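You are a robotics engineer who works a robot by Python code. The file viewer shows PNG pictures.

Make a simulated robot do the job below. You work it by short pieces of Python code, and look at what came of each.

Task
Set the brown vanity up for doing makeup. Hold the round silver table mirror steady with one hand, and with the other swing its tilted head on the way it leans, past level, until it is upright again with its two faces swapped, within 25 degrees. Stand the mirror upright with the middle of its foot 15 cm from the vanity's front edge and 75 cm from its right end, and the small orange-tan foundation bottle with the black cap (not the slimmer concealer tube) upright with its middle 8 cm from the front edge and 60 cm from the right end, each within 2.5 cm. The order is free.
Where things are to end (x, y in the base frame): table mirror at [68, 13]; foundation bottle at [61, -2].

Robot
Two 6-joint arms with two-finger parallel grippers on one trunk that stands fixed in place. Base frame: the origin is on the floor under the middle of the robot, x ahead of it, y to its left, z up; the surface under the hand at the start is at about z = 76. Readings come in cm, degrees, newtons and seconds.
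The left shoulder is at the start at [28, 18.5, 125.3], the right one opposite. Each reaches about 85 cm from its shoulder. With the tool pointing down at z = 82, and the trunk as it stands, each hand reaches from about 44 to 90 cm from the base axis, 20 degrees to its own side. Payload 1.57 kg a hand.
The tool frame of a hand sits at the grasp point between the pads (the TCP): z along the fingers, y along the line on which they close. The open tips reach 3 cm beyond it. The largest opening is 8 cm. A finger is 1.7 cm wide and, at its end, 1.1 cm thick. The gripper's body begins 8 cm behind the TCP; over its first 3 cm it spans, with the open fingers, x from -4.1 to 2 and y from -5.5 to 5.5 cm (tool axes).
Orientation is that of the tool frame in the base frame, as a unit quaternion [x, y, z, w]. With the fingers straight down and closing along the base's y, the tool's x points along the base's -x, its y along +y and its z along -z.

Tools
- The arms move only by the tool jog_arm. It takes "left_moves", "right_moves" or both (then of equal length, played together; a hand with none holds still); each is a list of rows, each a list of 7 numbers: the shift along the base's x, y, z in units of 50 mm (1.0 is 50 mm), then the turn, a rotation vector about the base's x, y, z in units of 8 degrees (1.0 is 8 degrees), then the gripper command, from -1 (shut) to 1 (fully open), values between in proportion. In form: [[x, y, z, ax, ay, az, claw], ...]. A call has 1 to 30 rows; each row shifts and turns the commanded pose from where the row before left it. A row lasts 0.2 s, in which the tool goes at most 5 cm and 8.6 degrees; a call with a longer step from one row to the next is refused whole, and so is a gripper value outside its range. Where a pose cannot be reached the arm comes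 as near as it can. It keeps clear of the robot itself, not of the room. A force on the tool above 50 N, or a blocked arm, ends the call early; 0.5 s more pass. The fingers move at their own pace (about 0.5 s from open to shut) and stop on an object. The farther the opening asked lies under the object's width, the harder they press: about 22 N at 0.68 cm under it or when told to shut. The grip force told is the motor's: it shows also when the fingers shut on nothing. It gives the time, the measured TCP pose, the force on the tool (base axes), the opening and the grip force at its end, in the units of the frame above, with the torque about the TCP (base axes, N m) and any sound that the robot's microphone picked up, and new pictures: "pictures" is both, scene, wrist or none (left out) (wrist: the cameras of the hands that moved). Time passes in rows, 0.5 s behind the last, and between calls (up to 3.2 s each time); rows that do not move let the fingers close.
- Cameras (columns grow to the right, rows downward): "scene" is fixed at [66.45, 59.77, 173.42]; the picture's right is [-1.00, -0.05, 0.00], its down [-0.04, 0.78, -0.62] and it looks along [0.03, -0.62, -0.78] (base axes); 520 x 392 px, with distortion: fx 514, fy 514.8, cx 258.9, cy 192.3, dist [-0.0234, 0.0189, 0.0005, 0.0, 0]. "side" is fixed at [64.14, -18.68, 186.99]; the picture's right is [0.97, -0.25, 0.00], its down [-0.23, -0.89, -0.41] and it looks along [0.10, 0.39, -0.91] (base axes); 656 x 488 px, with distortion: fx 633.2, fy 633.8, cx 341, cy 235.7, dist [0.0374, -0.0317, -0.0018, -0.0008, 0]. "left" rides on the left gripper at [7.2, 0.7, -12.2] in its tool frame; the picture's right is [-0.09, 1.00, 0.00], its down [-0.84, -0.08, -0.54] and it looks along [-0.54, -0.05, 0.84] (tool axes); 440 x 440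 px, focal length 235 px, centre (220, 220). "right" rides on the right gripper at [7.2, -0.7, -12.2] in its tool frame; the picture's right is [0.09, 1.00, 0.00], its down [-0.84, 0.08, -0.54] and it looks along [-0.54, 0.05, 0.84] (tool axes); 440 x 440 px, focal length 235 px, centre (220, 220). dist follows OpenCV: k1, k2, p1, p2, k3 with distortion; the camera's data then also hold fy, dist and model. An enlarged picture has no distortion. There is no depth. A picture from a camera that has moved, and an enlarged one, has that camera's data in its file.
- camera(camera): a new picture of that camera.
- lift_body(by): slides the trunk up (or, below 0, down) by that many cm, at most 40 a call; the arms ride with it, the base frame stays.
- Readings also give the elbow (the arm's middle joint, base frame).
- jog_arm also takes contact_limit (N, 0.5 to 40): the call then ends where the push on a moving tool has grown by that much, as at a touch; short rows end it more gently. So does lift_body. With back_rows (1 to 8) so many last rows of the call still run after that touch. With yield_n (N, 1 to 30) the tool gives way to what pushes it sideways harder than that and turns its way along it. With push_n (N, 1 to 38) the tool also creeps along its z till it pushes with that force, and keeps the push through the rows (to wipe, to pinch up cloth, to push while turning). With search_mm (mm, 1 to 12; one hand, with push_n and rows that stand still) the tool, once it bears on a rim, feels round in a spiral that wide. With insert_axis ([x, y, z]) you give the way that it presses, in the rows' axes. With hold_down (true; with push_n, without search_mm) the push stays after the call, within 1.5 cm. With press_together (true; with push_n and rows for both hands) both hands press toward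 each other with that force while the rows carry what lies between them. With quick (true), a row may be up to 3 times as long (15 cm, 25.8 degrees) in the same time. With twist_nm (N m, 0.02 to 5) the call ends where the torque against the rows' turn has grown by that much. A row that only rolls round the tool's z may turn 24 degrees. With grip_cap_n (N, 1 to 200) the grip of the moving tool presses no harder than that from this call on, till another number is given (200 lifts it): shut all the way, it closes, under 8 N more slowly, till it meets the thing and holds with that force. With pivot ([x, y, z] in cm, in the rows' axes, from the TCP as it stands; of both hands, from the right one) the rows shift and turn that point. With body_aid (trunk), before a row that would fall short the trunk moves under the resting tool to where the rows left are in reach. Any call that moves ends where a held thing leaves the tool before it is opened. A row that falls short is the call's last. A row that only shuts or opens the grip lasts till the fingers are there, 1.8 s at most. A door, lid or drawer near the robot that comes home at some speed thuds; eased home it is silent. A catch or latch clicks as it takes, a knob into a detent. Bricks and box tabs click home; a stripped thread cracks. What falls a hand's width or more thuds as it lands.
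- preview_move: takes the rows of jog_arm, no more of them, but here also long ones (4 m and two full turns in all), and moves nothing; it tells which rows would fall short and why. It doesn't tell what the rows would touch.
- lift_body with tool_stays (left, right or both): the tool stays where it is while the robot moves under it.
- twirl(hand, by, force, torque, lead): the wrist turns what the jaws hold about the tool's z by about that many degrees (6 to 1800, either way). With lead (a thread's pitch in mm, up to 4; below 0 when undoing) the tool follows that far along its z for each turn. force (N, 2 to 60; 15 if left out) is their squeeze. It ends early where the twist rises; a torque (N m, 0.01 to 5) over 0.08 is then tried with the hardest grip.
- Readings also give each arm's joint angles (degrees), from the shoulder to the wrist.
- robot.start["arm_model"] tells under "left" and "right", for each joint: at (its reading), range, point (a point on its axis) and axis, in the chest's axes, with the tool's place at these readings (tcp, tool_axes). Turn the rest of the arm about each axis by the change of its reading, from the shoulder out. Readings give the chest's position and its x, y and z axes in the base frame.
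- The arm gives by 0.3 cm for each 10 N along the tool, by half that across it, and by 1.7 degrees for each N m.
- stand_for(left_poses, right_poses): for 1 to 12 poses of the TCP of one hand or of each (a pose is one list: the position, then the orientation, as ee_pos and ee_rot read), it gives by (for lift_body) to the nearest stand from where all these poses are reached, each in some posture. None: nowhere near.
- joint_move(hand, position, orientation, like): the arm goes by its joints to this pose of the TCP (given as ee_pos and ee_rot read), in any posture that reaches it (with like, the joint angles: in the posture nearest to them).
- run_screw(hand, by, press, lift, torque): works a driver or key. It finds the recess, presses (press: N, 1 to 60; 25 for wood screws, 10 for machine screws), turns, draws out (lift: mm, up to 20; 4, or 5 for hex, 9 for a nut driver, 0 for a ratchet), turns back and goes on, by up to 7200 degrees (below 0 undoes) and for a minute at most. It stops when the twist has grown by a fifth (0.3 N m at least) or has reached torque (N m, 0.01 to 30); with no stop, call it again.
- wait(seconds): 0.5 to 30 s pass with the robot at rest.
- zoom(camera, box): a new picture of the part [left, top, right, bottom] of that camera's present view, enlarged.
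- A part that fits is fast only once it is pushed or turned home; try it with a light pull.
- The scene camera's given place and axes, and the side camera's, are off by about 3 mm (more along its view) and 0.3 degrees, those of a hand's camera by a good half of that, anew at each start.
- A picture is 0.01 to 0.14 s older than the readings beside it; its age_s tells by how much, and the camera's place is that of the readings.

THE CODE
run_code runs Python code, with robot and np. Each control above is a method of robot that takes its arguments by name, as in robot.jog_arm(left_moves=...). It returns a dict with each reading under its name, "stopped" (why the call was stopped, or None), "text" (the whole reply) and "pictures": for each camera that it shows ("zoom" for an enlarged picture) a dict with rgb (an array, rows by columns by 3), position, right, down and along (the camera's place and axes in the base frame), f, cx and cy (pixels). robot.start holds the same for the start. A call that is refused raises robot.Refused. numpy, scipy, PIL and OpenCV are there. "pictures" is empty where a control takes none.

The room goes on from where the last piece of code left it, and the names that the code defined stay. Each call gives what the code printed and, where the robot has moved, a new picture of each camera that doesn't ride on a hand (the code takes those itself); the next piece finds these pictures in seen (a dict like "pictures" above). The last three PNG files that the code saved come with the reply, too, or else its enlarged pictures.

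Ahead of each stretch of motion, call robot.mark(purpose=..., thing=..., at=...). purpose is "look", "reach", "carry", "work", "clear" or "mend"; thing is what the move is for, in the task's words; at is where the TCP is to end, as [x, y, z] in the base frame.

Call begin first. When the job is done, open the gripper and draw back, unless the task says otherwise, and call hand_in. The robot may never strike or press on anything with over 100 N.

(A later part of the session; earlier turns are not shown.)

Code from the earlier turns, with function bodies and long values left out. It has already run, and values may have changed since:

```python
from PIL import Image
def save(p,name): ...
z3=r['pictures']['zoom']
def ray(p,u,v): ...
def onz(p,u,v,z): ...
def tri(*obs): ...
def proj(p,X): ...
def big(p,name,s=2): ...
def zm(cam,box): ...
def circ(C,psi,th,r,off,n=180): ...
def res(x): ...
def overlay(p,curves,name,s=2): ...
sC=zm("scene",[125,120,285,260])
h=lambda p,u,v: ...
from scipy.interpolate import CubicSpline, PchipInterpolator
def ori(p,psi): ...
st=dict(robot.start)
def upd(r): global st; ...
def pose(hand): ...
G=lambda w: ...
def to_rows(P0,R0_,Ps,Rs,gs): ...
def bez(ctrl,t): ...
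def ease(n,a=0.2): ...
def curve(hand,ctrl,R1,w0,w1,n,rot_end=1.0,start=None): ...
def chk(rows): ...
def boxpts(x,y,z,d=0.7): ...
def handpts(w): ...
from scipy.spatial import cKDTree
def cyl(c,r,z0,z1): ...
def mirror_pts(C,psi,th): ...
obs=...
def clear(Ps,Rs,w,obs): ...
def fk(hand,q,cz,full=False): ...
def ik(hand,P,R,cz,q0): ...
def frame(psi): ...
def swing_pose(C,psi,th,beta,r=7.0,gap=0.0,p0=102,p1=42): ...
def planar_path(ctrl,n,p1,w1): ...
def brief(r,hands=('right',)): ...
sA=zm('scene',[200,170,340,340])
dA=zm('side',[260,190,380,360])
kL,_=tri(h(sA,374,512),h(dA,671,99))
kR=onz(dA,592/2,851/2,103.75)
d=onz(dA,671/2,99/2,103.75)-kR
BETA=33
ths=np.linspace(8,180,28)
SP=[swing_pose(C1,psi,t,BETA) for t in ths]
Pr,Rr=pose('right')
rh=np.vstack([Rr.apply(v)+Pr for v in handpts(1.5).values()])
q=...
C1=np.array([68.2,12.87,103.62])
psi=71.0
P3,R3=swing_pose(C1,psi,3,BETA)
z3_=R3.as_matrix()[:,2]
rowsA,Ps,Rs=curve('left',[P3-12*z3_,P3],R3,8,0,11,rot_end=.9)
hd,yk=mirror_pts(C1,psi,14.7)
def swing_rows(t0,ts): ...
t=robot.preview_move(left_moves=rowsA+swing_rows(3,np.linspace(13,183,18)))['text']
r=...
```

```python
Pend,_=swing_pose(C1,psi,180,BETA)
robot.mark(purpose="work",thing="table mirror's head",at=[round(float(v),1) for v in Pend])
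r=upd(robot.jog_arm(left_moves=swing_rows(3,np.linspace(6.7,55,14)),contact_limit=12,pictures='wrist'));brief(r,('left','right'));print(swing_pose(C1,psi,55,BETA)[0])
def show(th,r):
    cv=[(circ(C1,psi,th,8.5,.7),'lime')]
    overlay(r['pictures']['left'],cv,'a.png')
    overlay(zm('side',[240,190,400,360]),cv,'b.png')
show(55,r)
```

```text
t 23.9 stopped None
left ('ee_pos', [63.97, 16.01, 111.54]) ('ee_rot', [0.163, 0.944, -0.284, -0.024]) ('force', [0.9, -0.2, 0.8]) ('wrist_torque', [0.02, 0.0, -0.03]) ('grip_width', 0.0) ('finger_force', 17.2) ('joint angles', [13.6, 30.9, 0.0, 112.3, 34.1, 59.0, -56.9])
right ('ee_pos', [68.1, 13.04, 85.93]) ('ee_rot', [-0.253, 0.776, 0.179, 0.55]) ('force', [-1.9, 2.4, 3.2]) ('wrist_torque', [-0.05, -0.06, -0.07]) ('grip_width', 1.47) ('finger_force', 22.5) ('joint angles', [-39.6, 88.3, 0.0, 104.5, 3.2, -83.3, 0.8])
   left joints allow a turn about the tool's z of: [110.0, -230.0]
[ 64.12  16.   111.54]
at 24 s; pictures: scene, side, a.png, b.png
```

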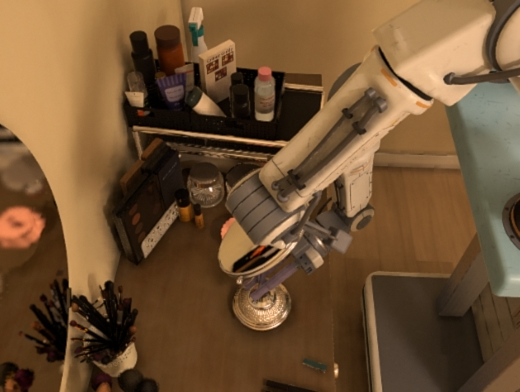

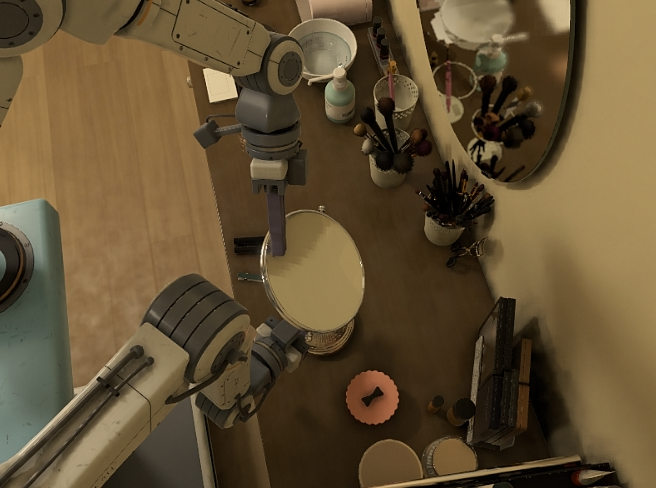

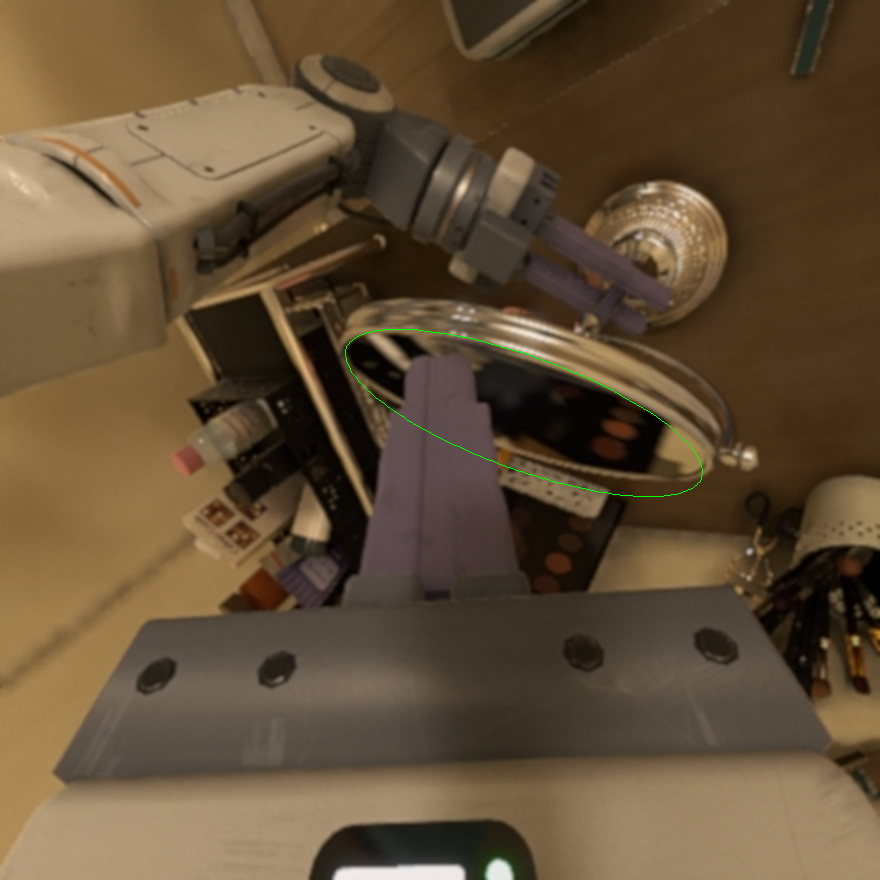

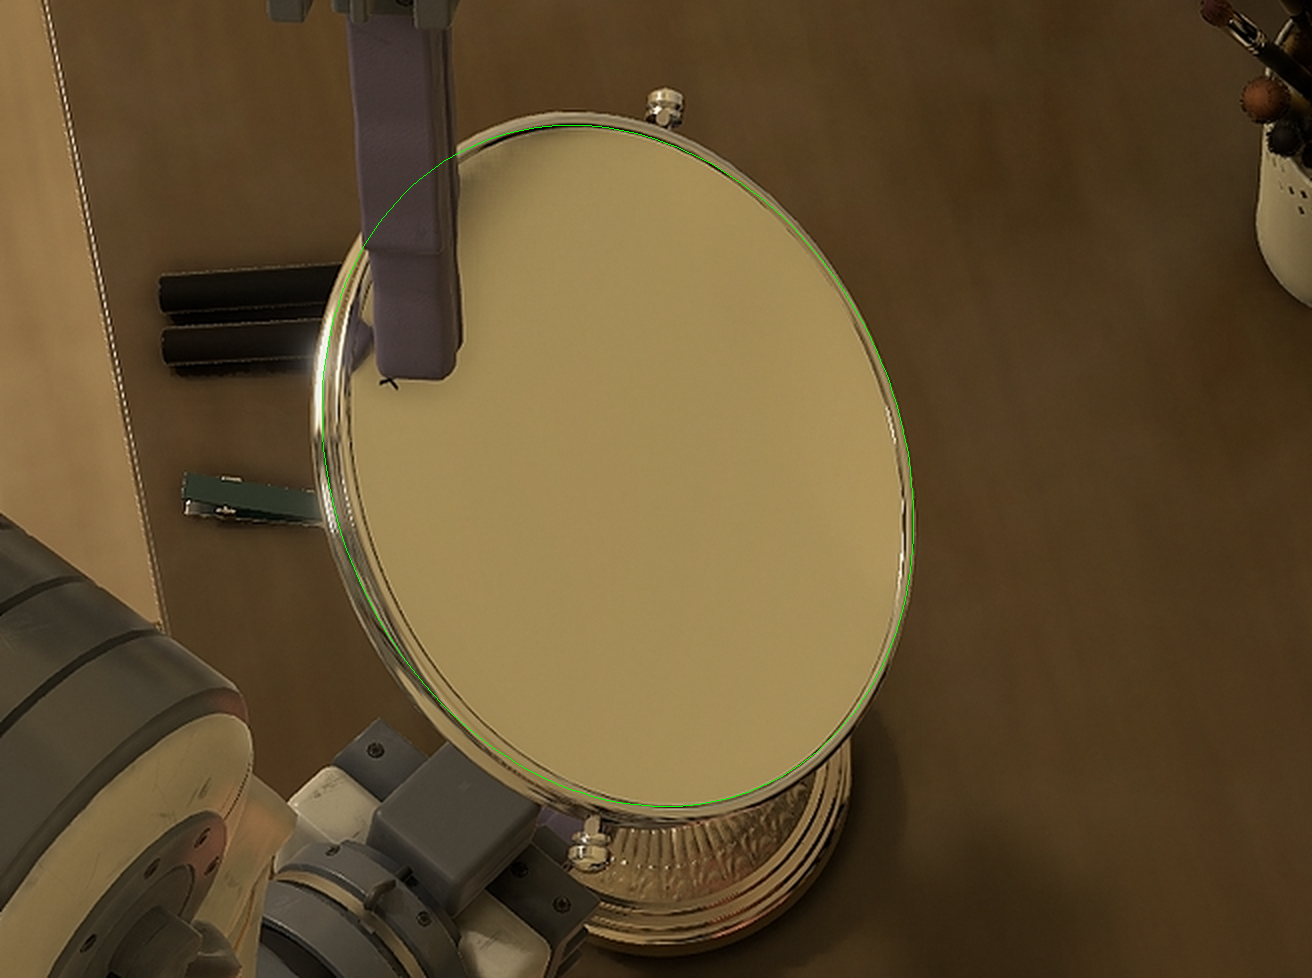

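```python
r=upd(robot.jog_arm(left_moves=swing_rows(55,np.linspace(55,182,29)[1:]),contact_limit=10,pictures='wrist'));brief(r,('left','right'));print(swing_pose(C1,psi,182,BETA)[0])
show(180,r)
sA=zm('scene',[190,160,340,340]);overlay(sA,[(circ(C1,psi,180,8.5,.7),'lime')],'c.png')
```

```text
t 30.9 stopped None
left ('ee_pos', [65.38, 15.65, 98.29]) ('ee_rot', [0.262, 0.841, -0.323, 0.346]) ('force', [0.1, 0.5, 1.0]) ('wrist_torque', [0.0, 0.04, -0.02]) ('grip_width', 0.0) ('finger_force', 17.1) ('joint angles', [25.5, 57.3, 0.0, 126.8, 97.1, 56.9, -159.2])
right ('ee_pos', [68.11, 13.02, 85.93]) ('ee_rot', [-0.253, 0.776, 0.179, 0.549]) ('force', [-1.8, 1.5, 1.7]) ('wrist_torque', [-0.05, -0.02, -0.08]) ('grip_width', 1.46) ('finger_force', 22.2) ('joint angles', [-39.5, 88.3, 0.0, 104.5, 3.2, -83.2, 0.8])
   left joints allow a turn about the tool's z of: [10.0, -330.0]
[65.55 15.51 98.22]
at 31 s; pictures: scene, side, a.png, b.png, c.png
```

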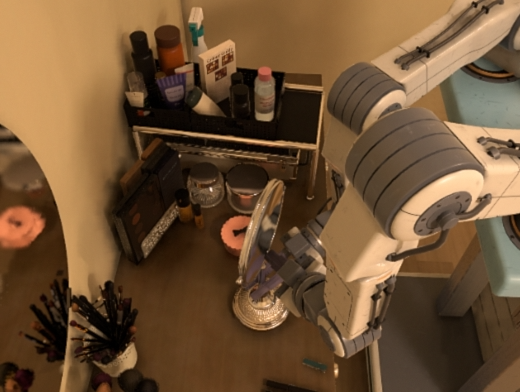

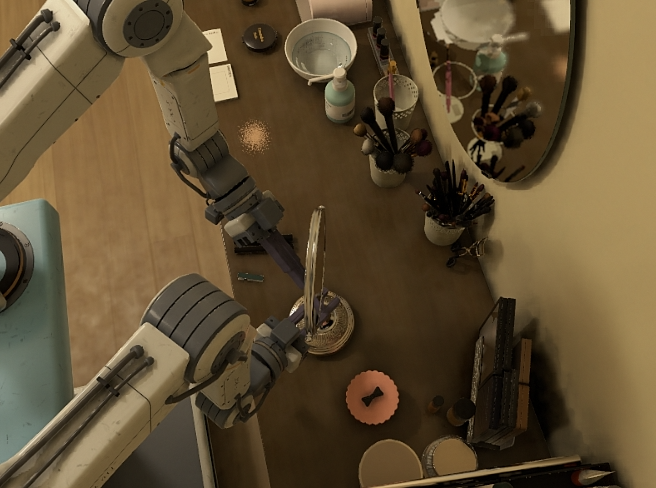

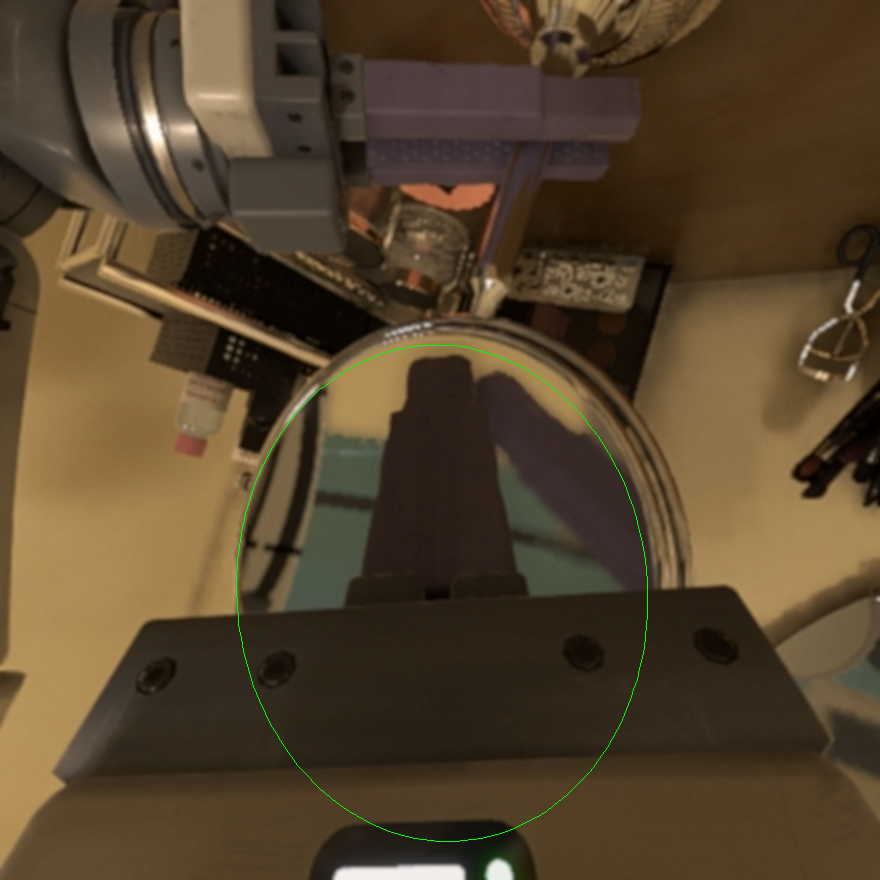

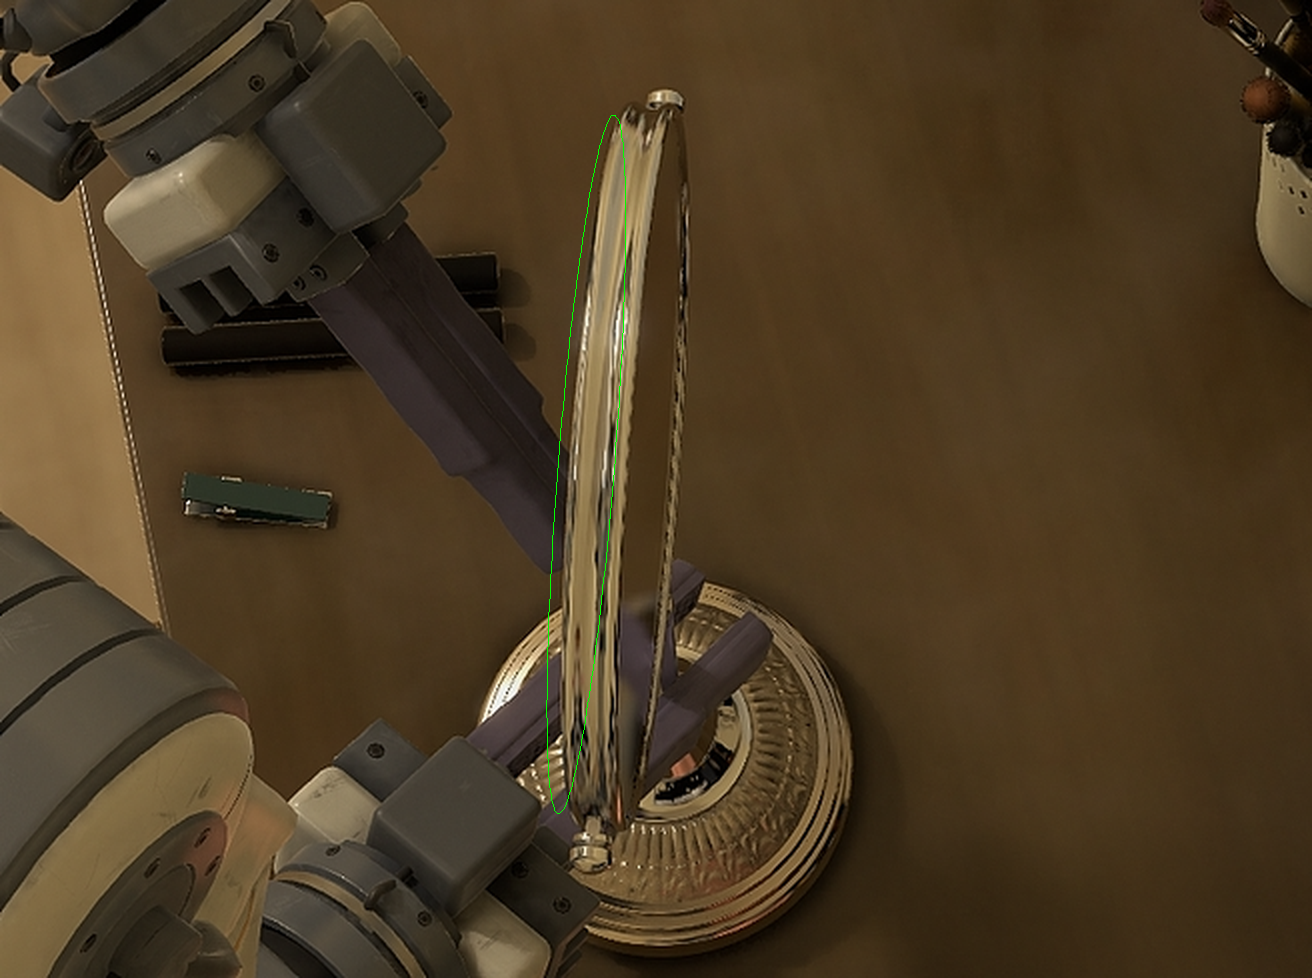

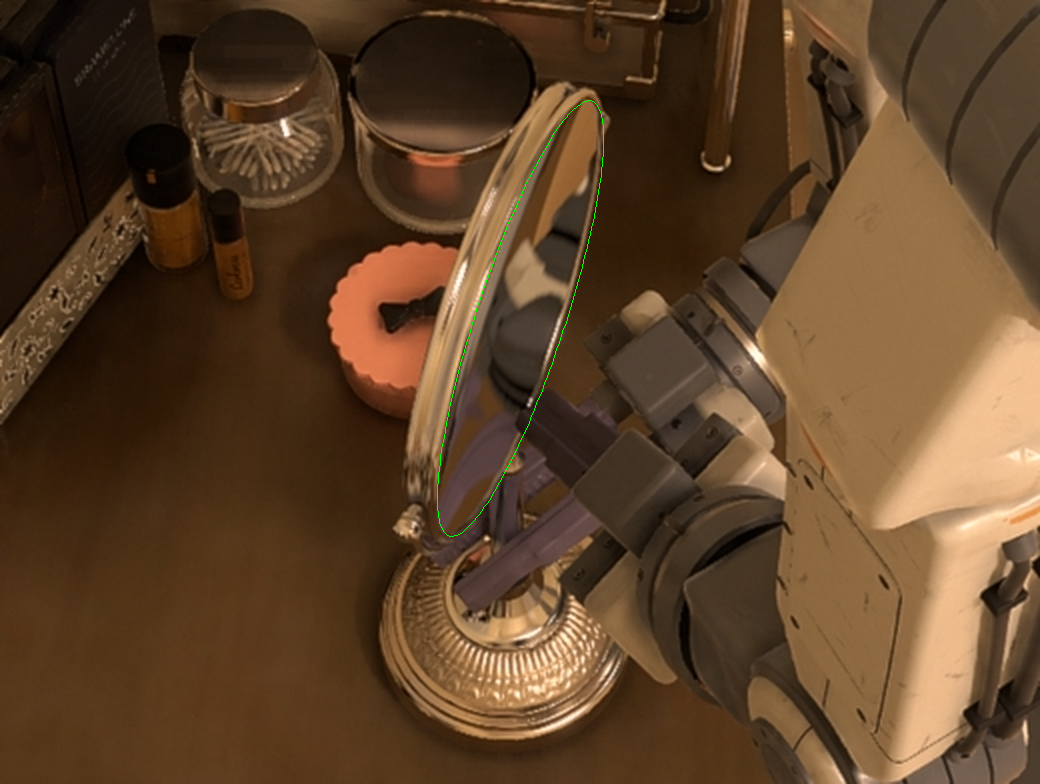

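```python
hd,yk=mirror_pts(C1,psi,180)
obs.update(head=hd,yoke=yk,stem=np.vstack([cyl((68.1,12.85),.8,82,94),cyl((68.1,12.85),6,76,78.5),cyl((68.1,12.85),2.8,78,81)]))
Pl,Rl=pose('left');zl=Rl.as_matrix()[:,2];a_,f_=frame(psi)
Lend=np.array([56,32,110.])
rowsL,Ps,Rs=curve('left',[Pl-4*zl+4*f_,Lend],Rl,0,8,9)
for i,rw in enumerate(rowsL): rw[6]=G(np.clip((i-2)*2,0,8))
chk(rowsL);q=np.array(st['left_joint angles'])
for P,R in zip(Ps,Rs): q,e=ik('left',P,R,125.25,q);print(P,q.round(0),round(e,2))
print(clear(Ps[3:],Rs[3:],8,{k:obs[k] for k in('head','yoke')}))
print(robot.preview_move(left_moves=rowsL)['text'])
def spline(hand,wps,n,gs,start=None,a=.2):
    P0,R0_=start or pose(hand); z=R0_.as_matrix()[:,2]
    w=np.array([[*P0,np.degrees(np.arcsin(-z[2])),np.degrees(np.arctan2(z[1],z[0]))]]+[list(x) for x in wps],float)
    L=np.r_[0,np.cumsum(np.linalg.norm(np.diff(w*[1,1,1,.3,.3],axis=0),axis=1))]
    f=PchipInterpolator(L,w); v=f(ease(n,a)*L[-1])
    Ps=[x[:3] for x in v];Rs=[ori(x[3],x[4]) for x in v]
    return to_rows(P0,R0_,Ps,Rs,gs if hasattr(gs,'__len__') else [gs]*n),Ps,Rs
B=np.array([86.55,-8.39]);Rb=ori(62,-25);zb=Rb.as_matrix()[:,2];hb=np.r_[zb[:2]/np.linalg.norm(zb[:2]),0]
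Pb=np.r_[B,83.8]-0.8*hb;Pbp=Pb-7*zb;print(Pb,Pbp)
rowsR,Ps,Rs=spline('right',[[63.4,9.5,88,22,34],[61.5,2.5,89.5,38,10],[65,-6,90.5,52,-15],[74,-9,91,60,-25],[*Pbp,62,-25]],20,G(5.4),a=.15)
chk(rowsR);q=np.array(st['right_joint angles'])
for P,R in zip(Ps+[Pb],Rs+[Rb]): q,e=ik('right',P,R,125.25,q);J=fk('right',q,125.25,True)[2];print(P,q.round(0),round(e,2),J[3].round(0),J[5].round(0))
print(clear(Ps,Rs,5.4,obs));print(clear([Pb-4*zb,Pb-2*zb,Pb],[Rb]*3,5.0,obs))
print(robot.preview_move(right_moves=rowsR+[[*(7*zb/5),0,0,0,0],[-.3,0,2,0,0,0,0],[-2,-.3,0,0,0,0,0],[-2,0,0,0,0,0,0],[-.8,1.4,-1,0,0,0,0],[0,0,-1,0,0,0,0]])['text'])
```

```text
9 rows; max step 3.11 max turn 0.0
[64.75 16.17 98.57] [  27.   57.    0.  128.   96.   57. -159.] 0.0
[63.08 17.86 99.6 ] [  31.   55.    0.  130.   91.   57. -160.] 0.0
[ 61.42  20.05 101.07] [  36.   52.    0.  131.   85.   56. -158.] 0.0
[ 60.04  22.33 102.68] [  41.   49.    0.  132.   79.   56. -155.] 0.0
[ 58.86  24.65 104.38] [  46.   46.    0.  131.   72.   57. -151.] 0.0
[ 57.82  27.   106.14] [  50.   43.    0.  130.   65.   59. -146.] 0.0
[ 56.91  29.36 107.95] [  54.   40.    0.  128.   59.   62. -142.] 0.0
[ 56.22  31.34 109.48] [  57.   38.    0.  125.   55.   65. -138.] 0.0
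[ 56.  32. 110.] [  58.   38.    0.  125.   54.   66. -137.] 0.0
{'head': (5.5, 'fing', 0), 'yoke': (6.2, 'fing', 0)}
every row is in reach
[85.82 -8.05 83.8 ] [82.85 -6.66 89.98]
20 rows; max step 3.03 max turn 8.91
[67.64 12.76 86.12] [-40.  88.   0. 106.   3. -85.   1.] 0.0 [ 53.   3. 123.] [51.  0. 94.]
[66.27 11.96 86.69] [-40.  87.   0. 110.   4. -87.   1.] 0.0 [ 53.   3. 123.] [49. -0. 94.]
[64.32 10.6  87.52] [-42.  86.   0. 116.   6. -91.   2.] 0.0 [ 53.   4. 124.] [47. -1. 96.]
[63.11  8.91 88.19] [-42.  85.   0. 120.   8. -92.   4.] 0.0 [ 53.   4. 125.] [46. -2. 97.]
[62.39  7.16 88.66] [-44.  82.   0. 125.  14. -90.   7.] 0.0 [ 52.   5. 126.] [45. -2. 99.]
[61.85  5.36 89.03] [-47.  79.   0. 128.  22. -83.  11.] 0.0 [ 51.   6. 128.] [ 44.  -2. 101.]
[61.55  3.52 89.34] [-48.  75.   0. 130.  28. -75.  14.] 0.0 [ 50.   6. 130.] [ 44.  -1. 103.]
[61.56  1.6  89.63] [-48.  72.   0. 131.  32. -69.  16.] 0.0 [ 50.   5. 132.] [ 44.  -1. 104.]
[62.02 -0.57 89.89] [-45.  69.   0. 132.  35. -63.  16.] 0.0 [ 51.   4. 134.] [ 46.  -1. 105.]
[62.86 -2.78 90.13] [-41.  66.   0. 132.  37. -57.  16.] 0.0 [ 52.   2. 135.] [ 47.  -1. 106.]
[63.95 -4.74 90.34] [-37.  64.   0. 131.  39. -51.  14.] 0.0 [ 53.   0. 137.] [ 50.  -2. 107.]
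[65.2  -6.18 90.53] [-34.  62.   0. 129.  41. -45.  11.] 0.0 [ 54.  -1. 138.] [ 52.  -2. 108.]
[67.24 -7.37 90.72] [-30.  60.   0. 125.  44. -38.   6.] 0.0 [ 54.  -4. 139.] [ 55.  -3. 109.]
[70.05 -8.38 90.89] [-25.  59.   0. 119.  50. -31.  -2.] 0.0 [ 55.  -6. 139.] [ 59.  -4. 110.]
[73.02 -8.95 90.99] [-22.  60.   0. 113.  58. -26. -13.] 0.0 [ 56.  -7. 139.] [ 63.  -4. 110.]
[75.76 -8.9  90.95] [-21.  61.   0. 106.  68. -22. -25.] 0.0 [ 56.  -8. 138.] [ 66.  -4. 111.]
[78.54 -8.37 90.68] [-20.  63.   0.  99.  81. -20. -40.] 0.0 [ 57.  -8. 137.] [ 69.  -4. 110.]
[80.91 -7.55 90.32] [-20.  65.   0.  92.  95. -19. -55.] 0.0 [ 58.  -8. 136.] [ 71.  -3. 110.]
[82.36 -6.91 90.07] [-20.  67.   0.  87. 104. -20. -64.] 0.0 [ 58.  -8. 135.] [ 73.  -2. 110.]
[82.85 -6.66 89.98] [-20.  68.   0.  85. 107. -20. -66.] 0.0 [ 58.  -8. 134.] [ 73.  -2. 110.]
[85.82 -8.05 83.8 ] [-17.  80.   0.  70. 113. -20. -76.] 0.0 [ 60.  -9. 127.] [ 76.  -4. 104.]
{'head': (3.8, 'body', 0), 'yoke': (2.7, 'body', 0), 'pal': (4.2, 'fing', 19), 'rack': (2.8, 'fing', 14), 'items': (5.6, 'body', 14), 'pink': (6.6, 'fing', 12), 'jar': (2.3, 'fing', 19), 'jar2': (3.4, 'fing', 16), 'conc': (2.8, 'fing', 18), 'bottle': (2.9, 'fing', 19), 'stem': (1.6, 'fing', 1)}
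{'head': (5.4, 'wrist', 0), 'yoke': (6.2, 'wrist', 0), 'pal': (1.0, 'fing', 2), 'rack': (2.9, 'body', 2), 'items': (6.5, 'body', 2), 'pink': (7.0, 'cam', 2), 'jar': (0.1, 'fing', 2), 'jar2': (5.0, 'fing', 1), 'conc': (1.4, 'fing', 2), 'bottle': (0.8, 'fing', 2), 'stem': (10.8, 'cam', 0)}
every row is in reach
at 31 s; pictures: scene, side
```

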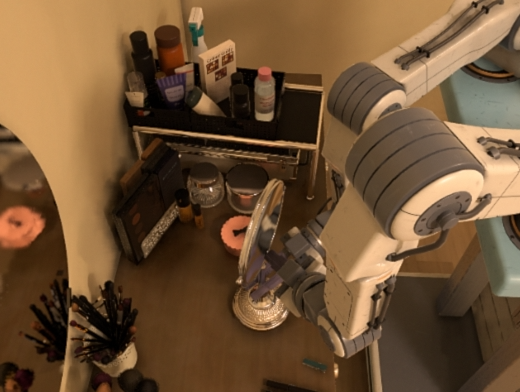

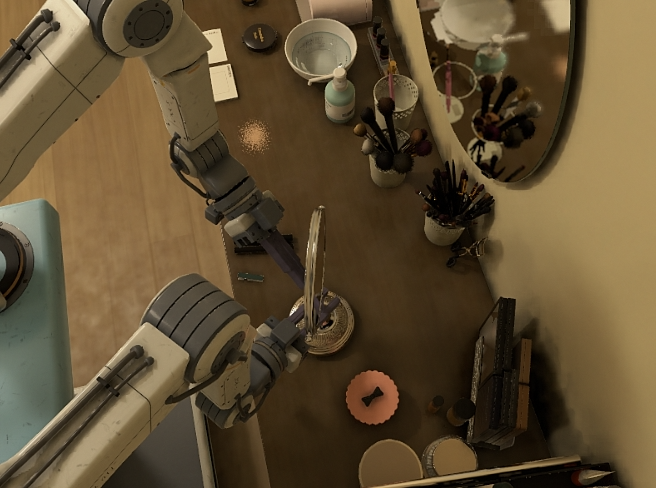

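```python
robot.mark(purpose="clear",thing="table mirror's head",at=[float(v) for v in Lend])
r=upd(robot.jog_arm(left_moves=rowsL));brief(r,('left','right'))
dA=zm('side',[260,190,380,360]);overlay(dA,[(circ(C1+[.3,0,0],psi,180,8.5,-.7),'lime')],'a.png')
for u,v in[(172,420),(402,425),(290,305)]: print('jar body',onz(z3,u,v,81.5))
for u,v in[(216,410),(394,410),(303,321)]: print('jar lid',onz(z3,u,v,84.8))
for u,v in[(356,330),(372,150),(386,10)]: print('holder foot',onz(z3,u,v,76.4))
for u,v in[(378,330),(398,130),(413,10)]: print('holder top',onz(z3,u,v,81))
print('bottle',onz(z3,348,197,85.35))
```

```text
t 33.2 stopped None
left ('ee_pos', [55.88, 31.89, 109.94]) ('ee_rot', [0.259, 0.841, -0.321, 0.349]) ('force', [0.6, 0.2, -0.4]) ('wrist_torque', [0.0, -0.01, 0.04]) ('grip_width', 7.98) ('finger_force', 0.1) ('joint angles', [58.1, 37.6, 0.0, 125.2, 54.2, 65.7, -137.9])
right ('ee_pos', [68.11, 13.02, 85.93]) ('ee_rot', [-0.253, 0.777, 0.179, 0.548]) ('force', [-2.1, 2.1, 3.2]) ('wrist_torque', [-0.01, -0.13, -0.1]) ('grip_width', 1.47) ('finger_force', 21.7) ('joint angles', [-39.5, 88.3, 0.0, 104.5, 3.1, -83.3, 0.8])
   left joints allow a turn about the tool's z of: [30.0, -310.0]
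jar body [ 78.35 -14.27  81.5 ]
jar body [ 86.86 -16.62  81.5 ]
jar body [ 84.08 -11.35  81.5 ]
jar lid [ 79.6  -14.47  84.8 ]
jar lid [ 86.03 -16.11  84.8 ]
jar lid [ 83.75 -12.25  84.8 ]
holder foot [ 87.35 -12.59  76.4 ]
holder foot [90.35 -5.9  76.4 ]
holder foot [92.87 -0.45 76.4 ]
holder top [ 87.22 -13.06  81.  ]
holder top [90.54 -5.94 81.  ]
holder top [92.75 -1.48 81.  ]
bottle [86.76 -8.38 85.35]
at 33 s; pictures: scene, side, a.png
```

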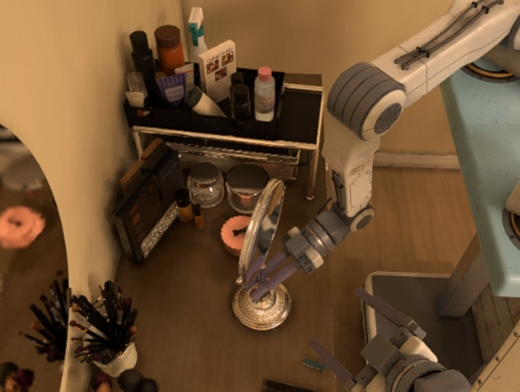

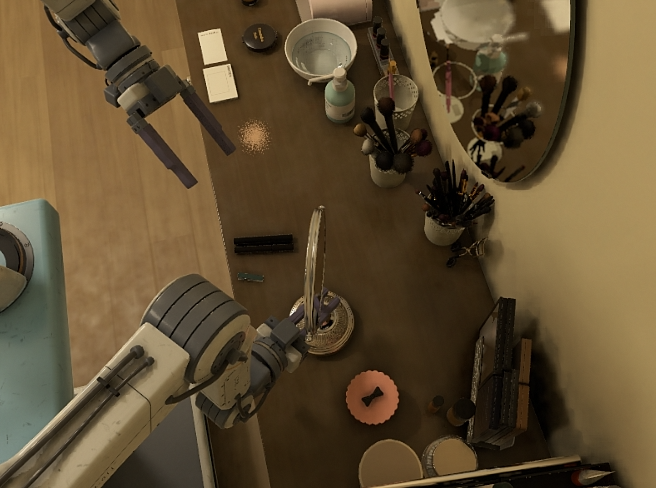

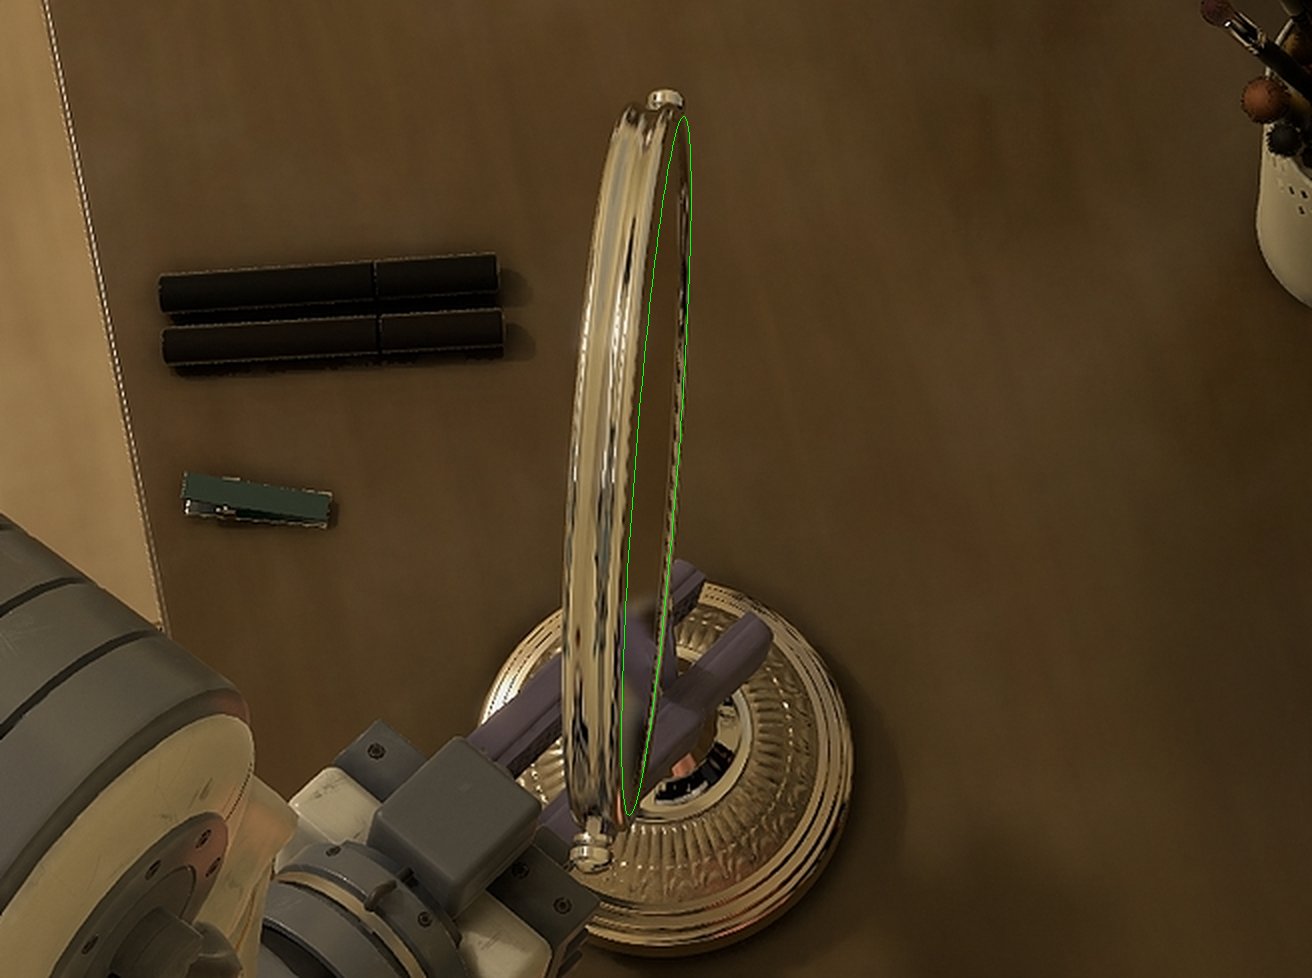

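```python
obs['jar']=np.vstack([cyl((82.65,-15.35),4.3,76,82),cyl((82.7,-15.25),3.35,82,84.8)])
Pb=np.r_[B,84.4]-0.75*hb;Pbp=Pb-6*zb
rowsR,Ps,Rs=spline('right',[[63.2,9.4,88,22,35],[61.5,2.5,89.5,38,10],[65,-5.5,90.5,52,-15],[74,-8.3,91,60,-25],[*Pbp,62,-25]],22,G(4.7),a=.15)
chk(rowsR);print(clear(Ps,Rs,4.7,obs))
t=robot.preview_move(right_moves=rowsR)['text'];print(t)
if 'every row' in t:
    robot.mark(purpose="clear",thing="table mirror",at=[round(float(v),1) for v in Ps[3]])
    r=upd(robot.jog_arm(right_moves=[[0,0,0,0,0,0,G(4.7)]]));brief(r)
    robot.mark(purpose="reach",thing="foundation bottle",at=[round(float(v),1) for v in Pb])
    r=upd(robot.jog_arm(right_moves=rowsR,pictures='wrist'));brief(r);print(Pbp,Rb.as_quat())
    W=r['pictures']['right']
    ring=lambda c,rad,z:np.array([[c[0]+rad*np.cos(a),c[1]+rad*np.sin(a),z] for a in np.linspace(0,6.2832,60)])
    Wz=zm('right',[130,80,310,260])
    overlay(Wz,[(ring(B,1.67,85.35),'lime'),(ring(B,1.7,76.4),'cyan')],'a.png');big(W,'b.png')
```

```text
22 rows; max step 2.81 max turn 8.52
{'head': (3.6, 'body', 15), 'yoke': (2.6, 'body', 15), 'pal': (3.7, 'fing', 21), 'rack': (3.8, 'fing', 16), 'items': (6.3, 'body', 16), 'pink': (6.6, 'fing', 13), 'jar': (2.5, 'fing', 21), 'jar2': (3.5, 'fing', 17), 'conc': (2.5, 'fing', 20), 'bottle': (2.3, 'fing', 21), 'stem': (1.2, 'fing', 1)}
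every row is in reach
t 34.5 stopped None
right ('ee_pos', [68.13, 13.02, 85.94]) ('ee_rot', [-0.253, 0.777, 0.179, 0.547]) ('force', [0.8, -0.4, 0.4]) ('wrist_torque', [0.0, 0.0, 0.0]) ('grip_width', 4.65) ('finger_force', 0.0) ('joint angles', [-39.6, 88.2, 0.0, 104.6, 3.2, -83.1, 0.8])
   right joints allow a turn about the tool's z of: [170.0, -170.0]
t 39.5 stopped None
right ('ee_pos', [83.58, -6.7, 89.52]) ('ee_rot', [0.209, 0.947, -0.052, 0.238]) ('force', [-0.6, 0.1, -0.4]) ('wrist_torque', [-0.01, -0.01, -0.01]) ('grip_width', 4.65) ('finger_force', 0.2) ('joint angles', [-19.4, 69.4, 0.0, 83.1, 108.1, -20.3, -68.5])
   right joints allow a turn about the tool's z of: [240.0, -100.0]
[83.32 -6.88 89.7 ] [ 0.21  0.95 -0.05  0.24]
at 39 s; pictures: scene, side, a.png, b.png
```

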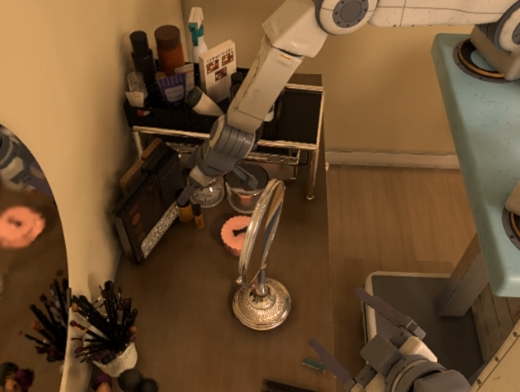

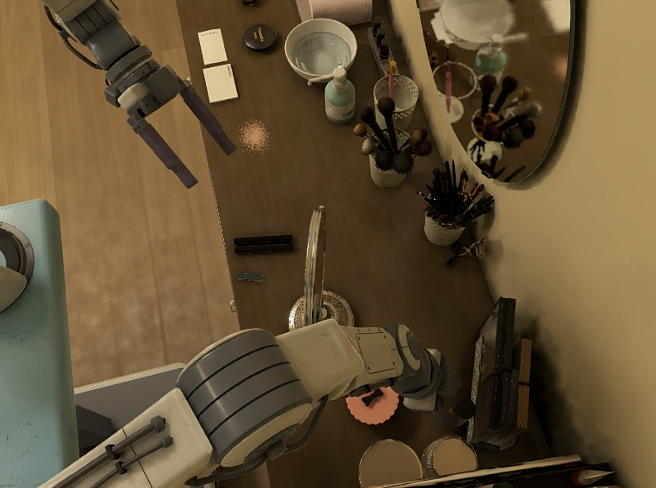

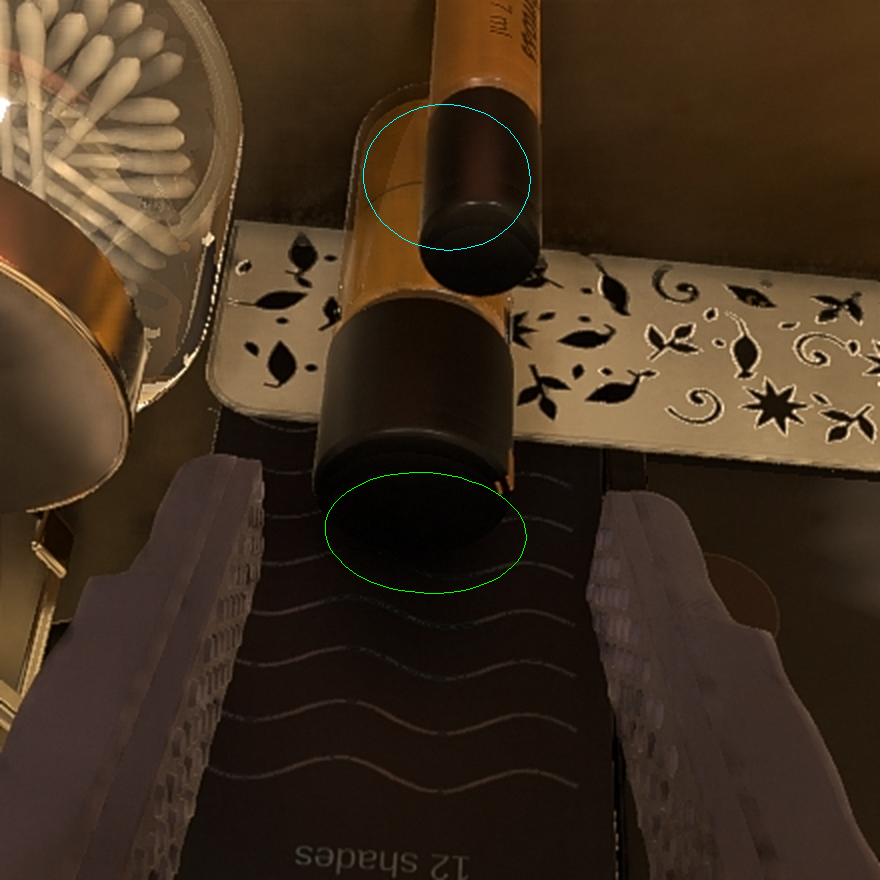

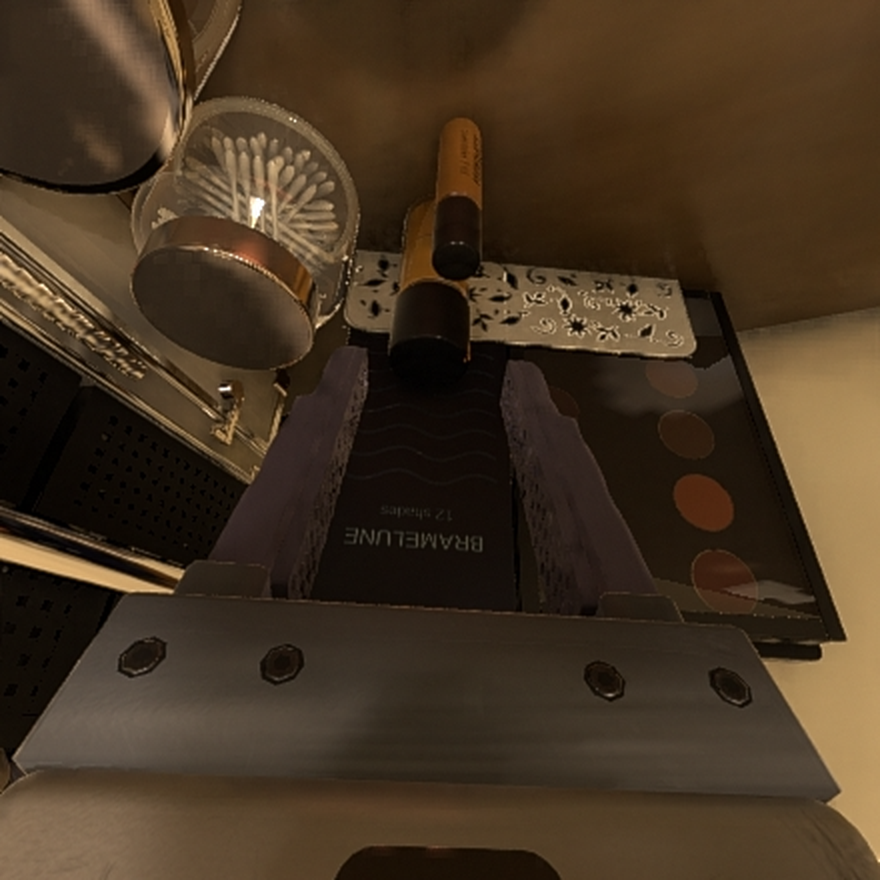

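```python
sA0={'position':sC['position'],'right':sC['right'],'down':sC['down'],'along':sC['along']}
print(tri(h(Wz,415,496),(z3,348,197)))
print(tri(h(Wz,415,496),h(sC,391,415)))
print(tri(h(Wz,415,496),(z3,348,197),h(sC,391,415)))
print('conc',tri(h(Wz,481,250),(z3,241,166)))
for z in(76,76.3):print('base',onz(Wz,440/2,160/2,z))
for z in (84.8,85,85.2):print(onz(Wz,415/2,496/2,z))
print('holder foot',onz(Wz,240/2,220/2,76.1),onz(Wz,860/2,275/2,76.1))
print('jar side',onz(Wz,240/2,150/2,77),onz(Wz,215/2,310/2,82))
im=(np.clip(Wz['rgb']/255.,0,1)**.45*255).astype('uint8');Image.fromarray(im).resize((880,880),Image.LANCZOS).save('a.png')
big(zm('scene',[150,160,240,240]),'b.png')
```

```text
(array([86.84, -8.49, 84.34]), [0.25, 0.25])
(array([86.72, -8.85, 84.45]), [0.22, 0.22])
(array([86.68, -8.57, 84.73]), [0.32, 0.32, 0.27])
conc (array([83.45, -6.18, 82.85]), [0.27, 0.27])
base [86.3  -8.46 76.  ]
base [86.1  -8.37 76.3 ]
[86.11 -8.44 84.8 ]
[85.88 -8.34 85.  ]
[85.65 -8.24 85.2 ]
holder foot [ 86.23 -13.05  76.1 ] [91.88 -0.6  76.1 ]
jar side [ 84.18 -11.78  77.  ] [ 83.71 -11.28  82.  ]
at 39 s; pictures: a.png, b.png
```

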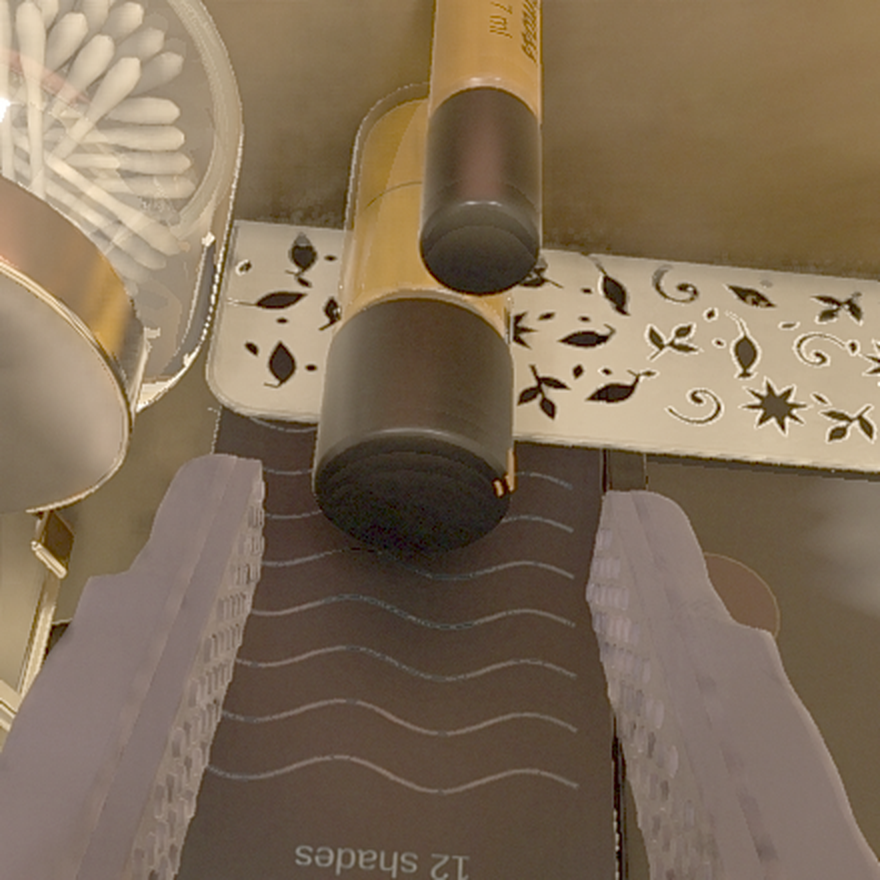

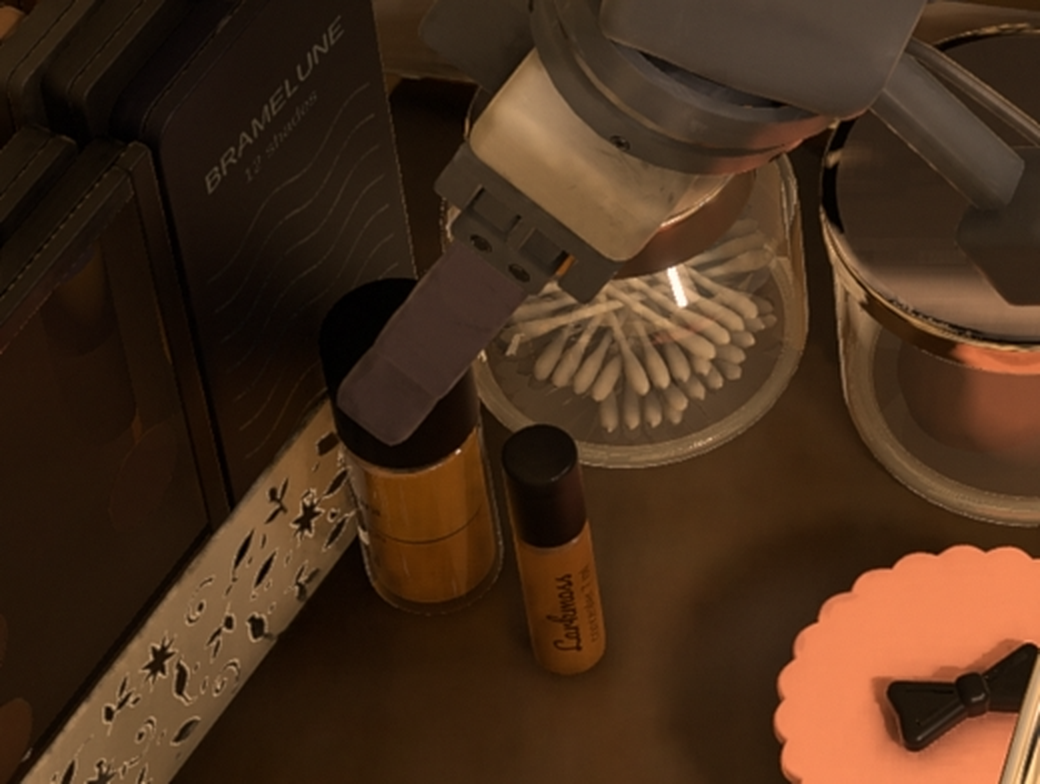

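```python
B=np.array([86.2,-8.42]);yb=Rb.as_matrix()[:,1]
Pb=np.r_[B,83.95]-0.6*hb+0.12*yb
rows,Ps,Rs=curve('right',[Pb],Rb,4.7,4.7,5)
r=upd(robot.jog_arm(right_moves=rows,contact_limit=5,pictures='wrist'));brief(r);print(Pb)
Wz=zm('right',[120,110,320,310])
overlay(Wz,[(ring(B,1.62,84.75),'lime'),(ring(B,1.7,76.1),'cyan')],'a.png');big(zm('scene',[150,160,240,240]),'b.png')
```

```text
t 42.4 stopped None
right ('ee_pos', [85.72, -8.14, 83.94]) ('ee_rot', [0.209, 0.948, -0.053, 0.234]) ('force', [0.5, -0.6, -0.5]) ('wrist_torque', [-0.01, 0.01, -0.01]) ('grip_width', 4.65) ('finger_force', 0.1) ('joint angles', [-17.0, 80.1, 0.0, 70.2, 114.0, -20.1, -76.8])
   right joints allow a turn about the tool's z of: [250.0, -90.0]
[85.71 -8.06 83.95]
at 42 s; pictures: scene, side, a.png, b.png
```

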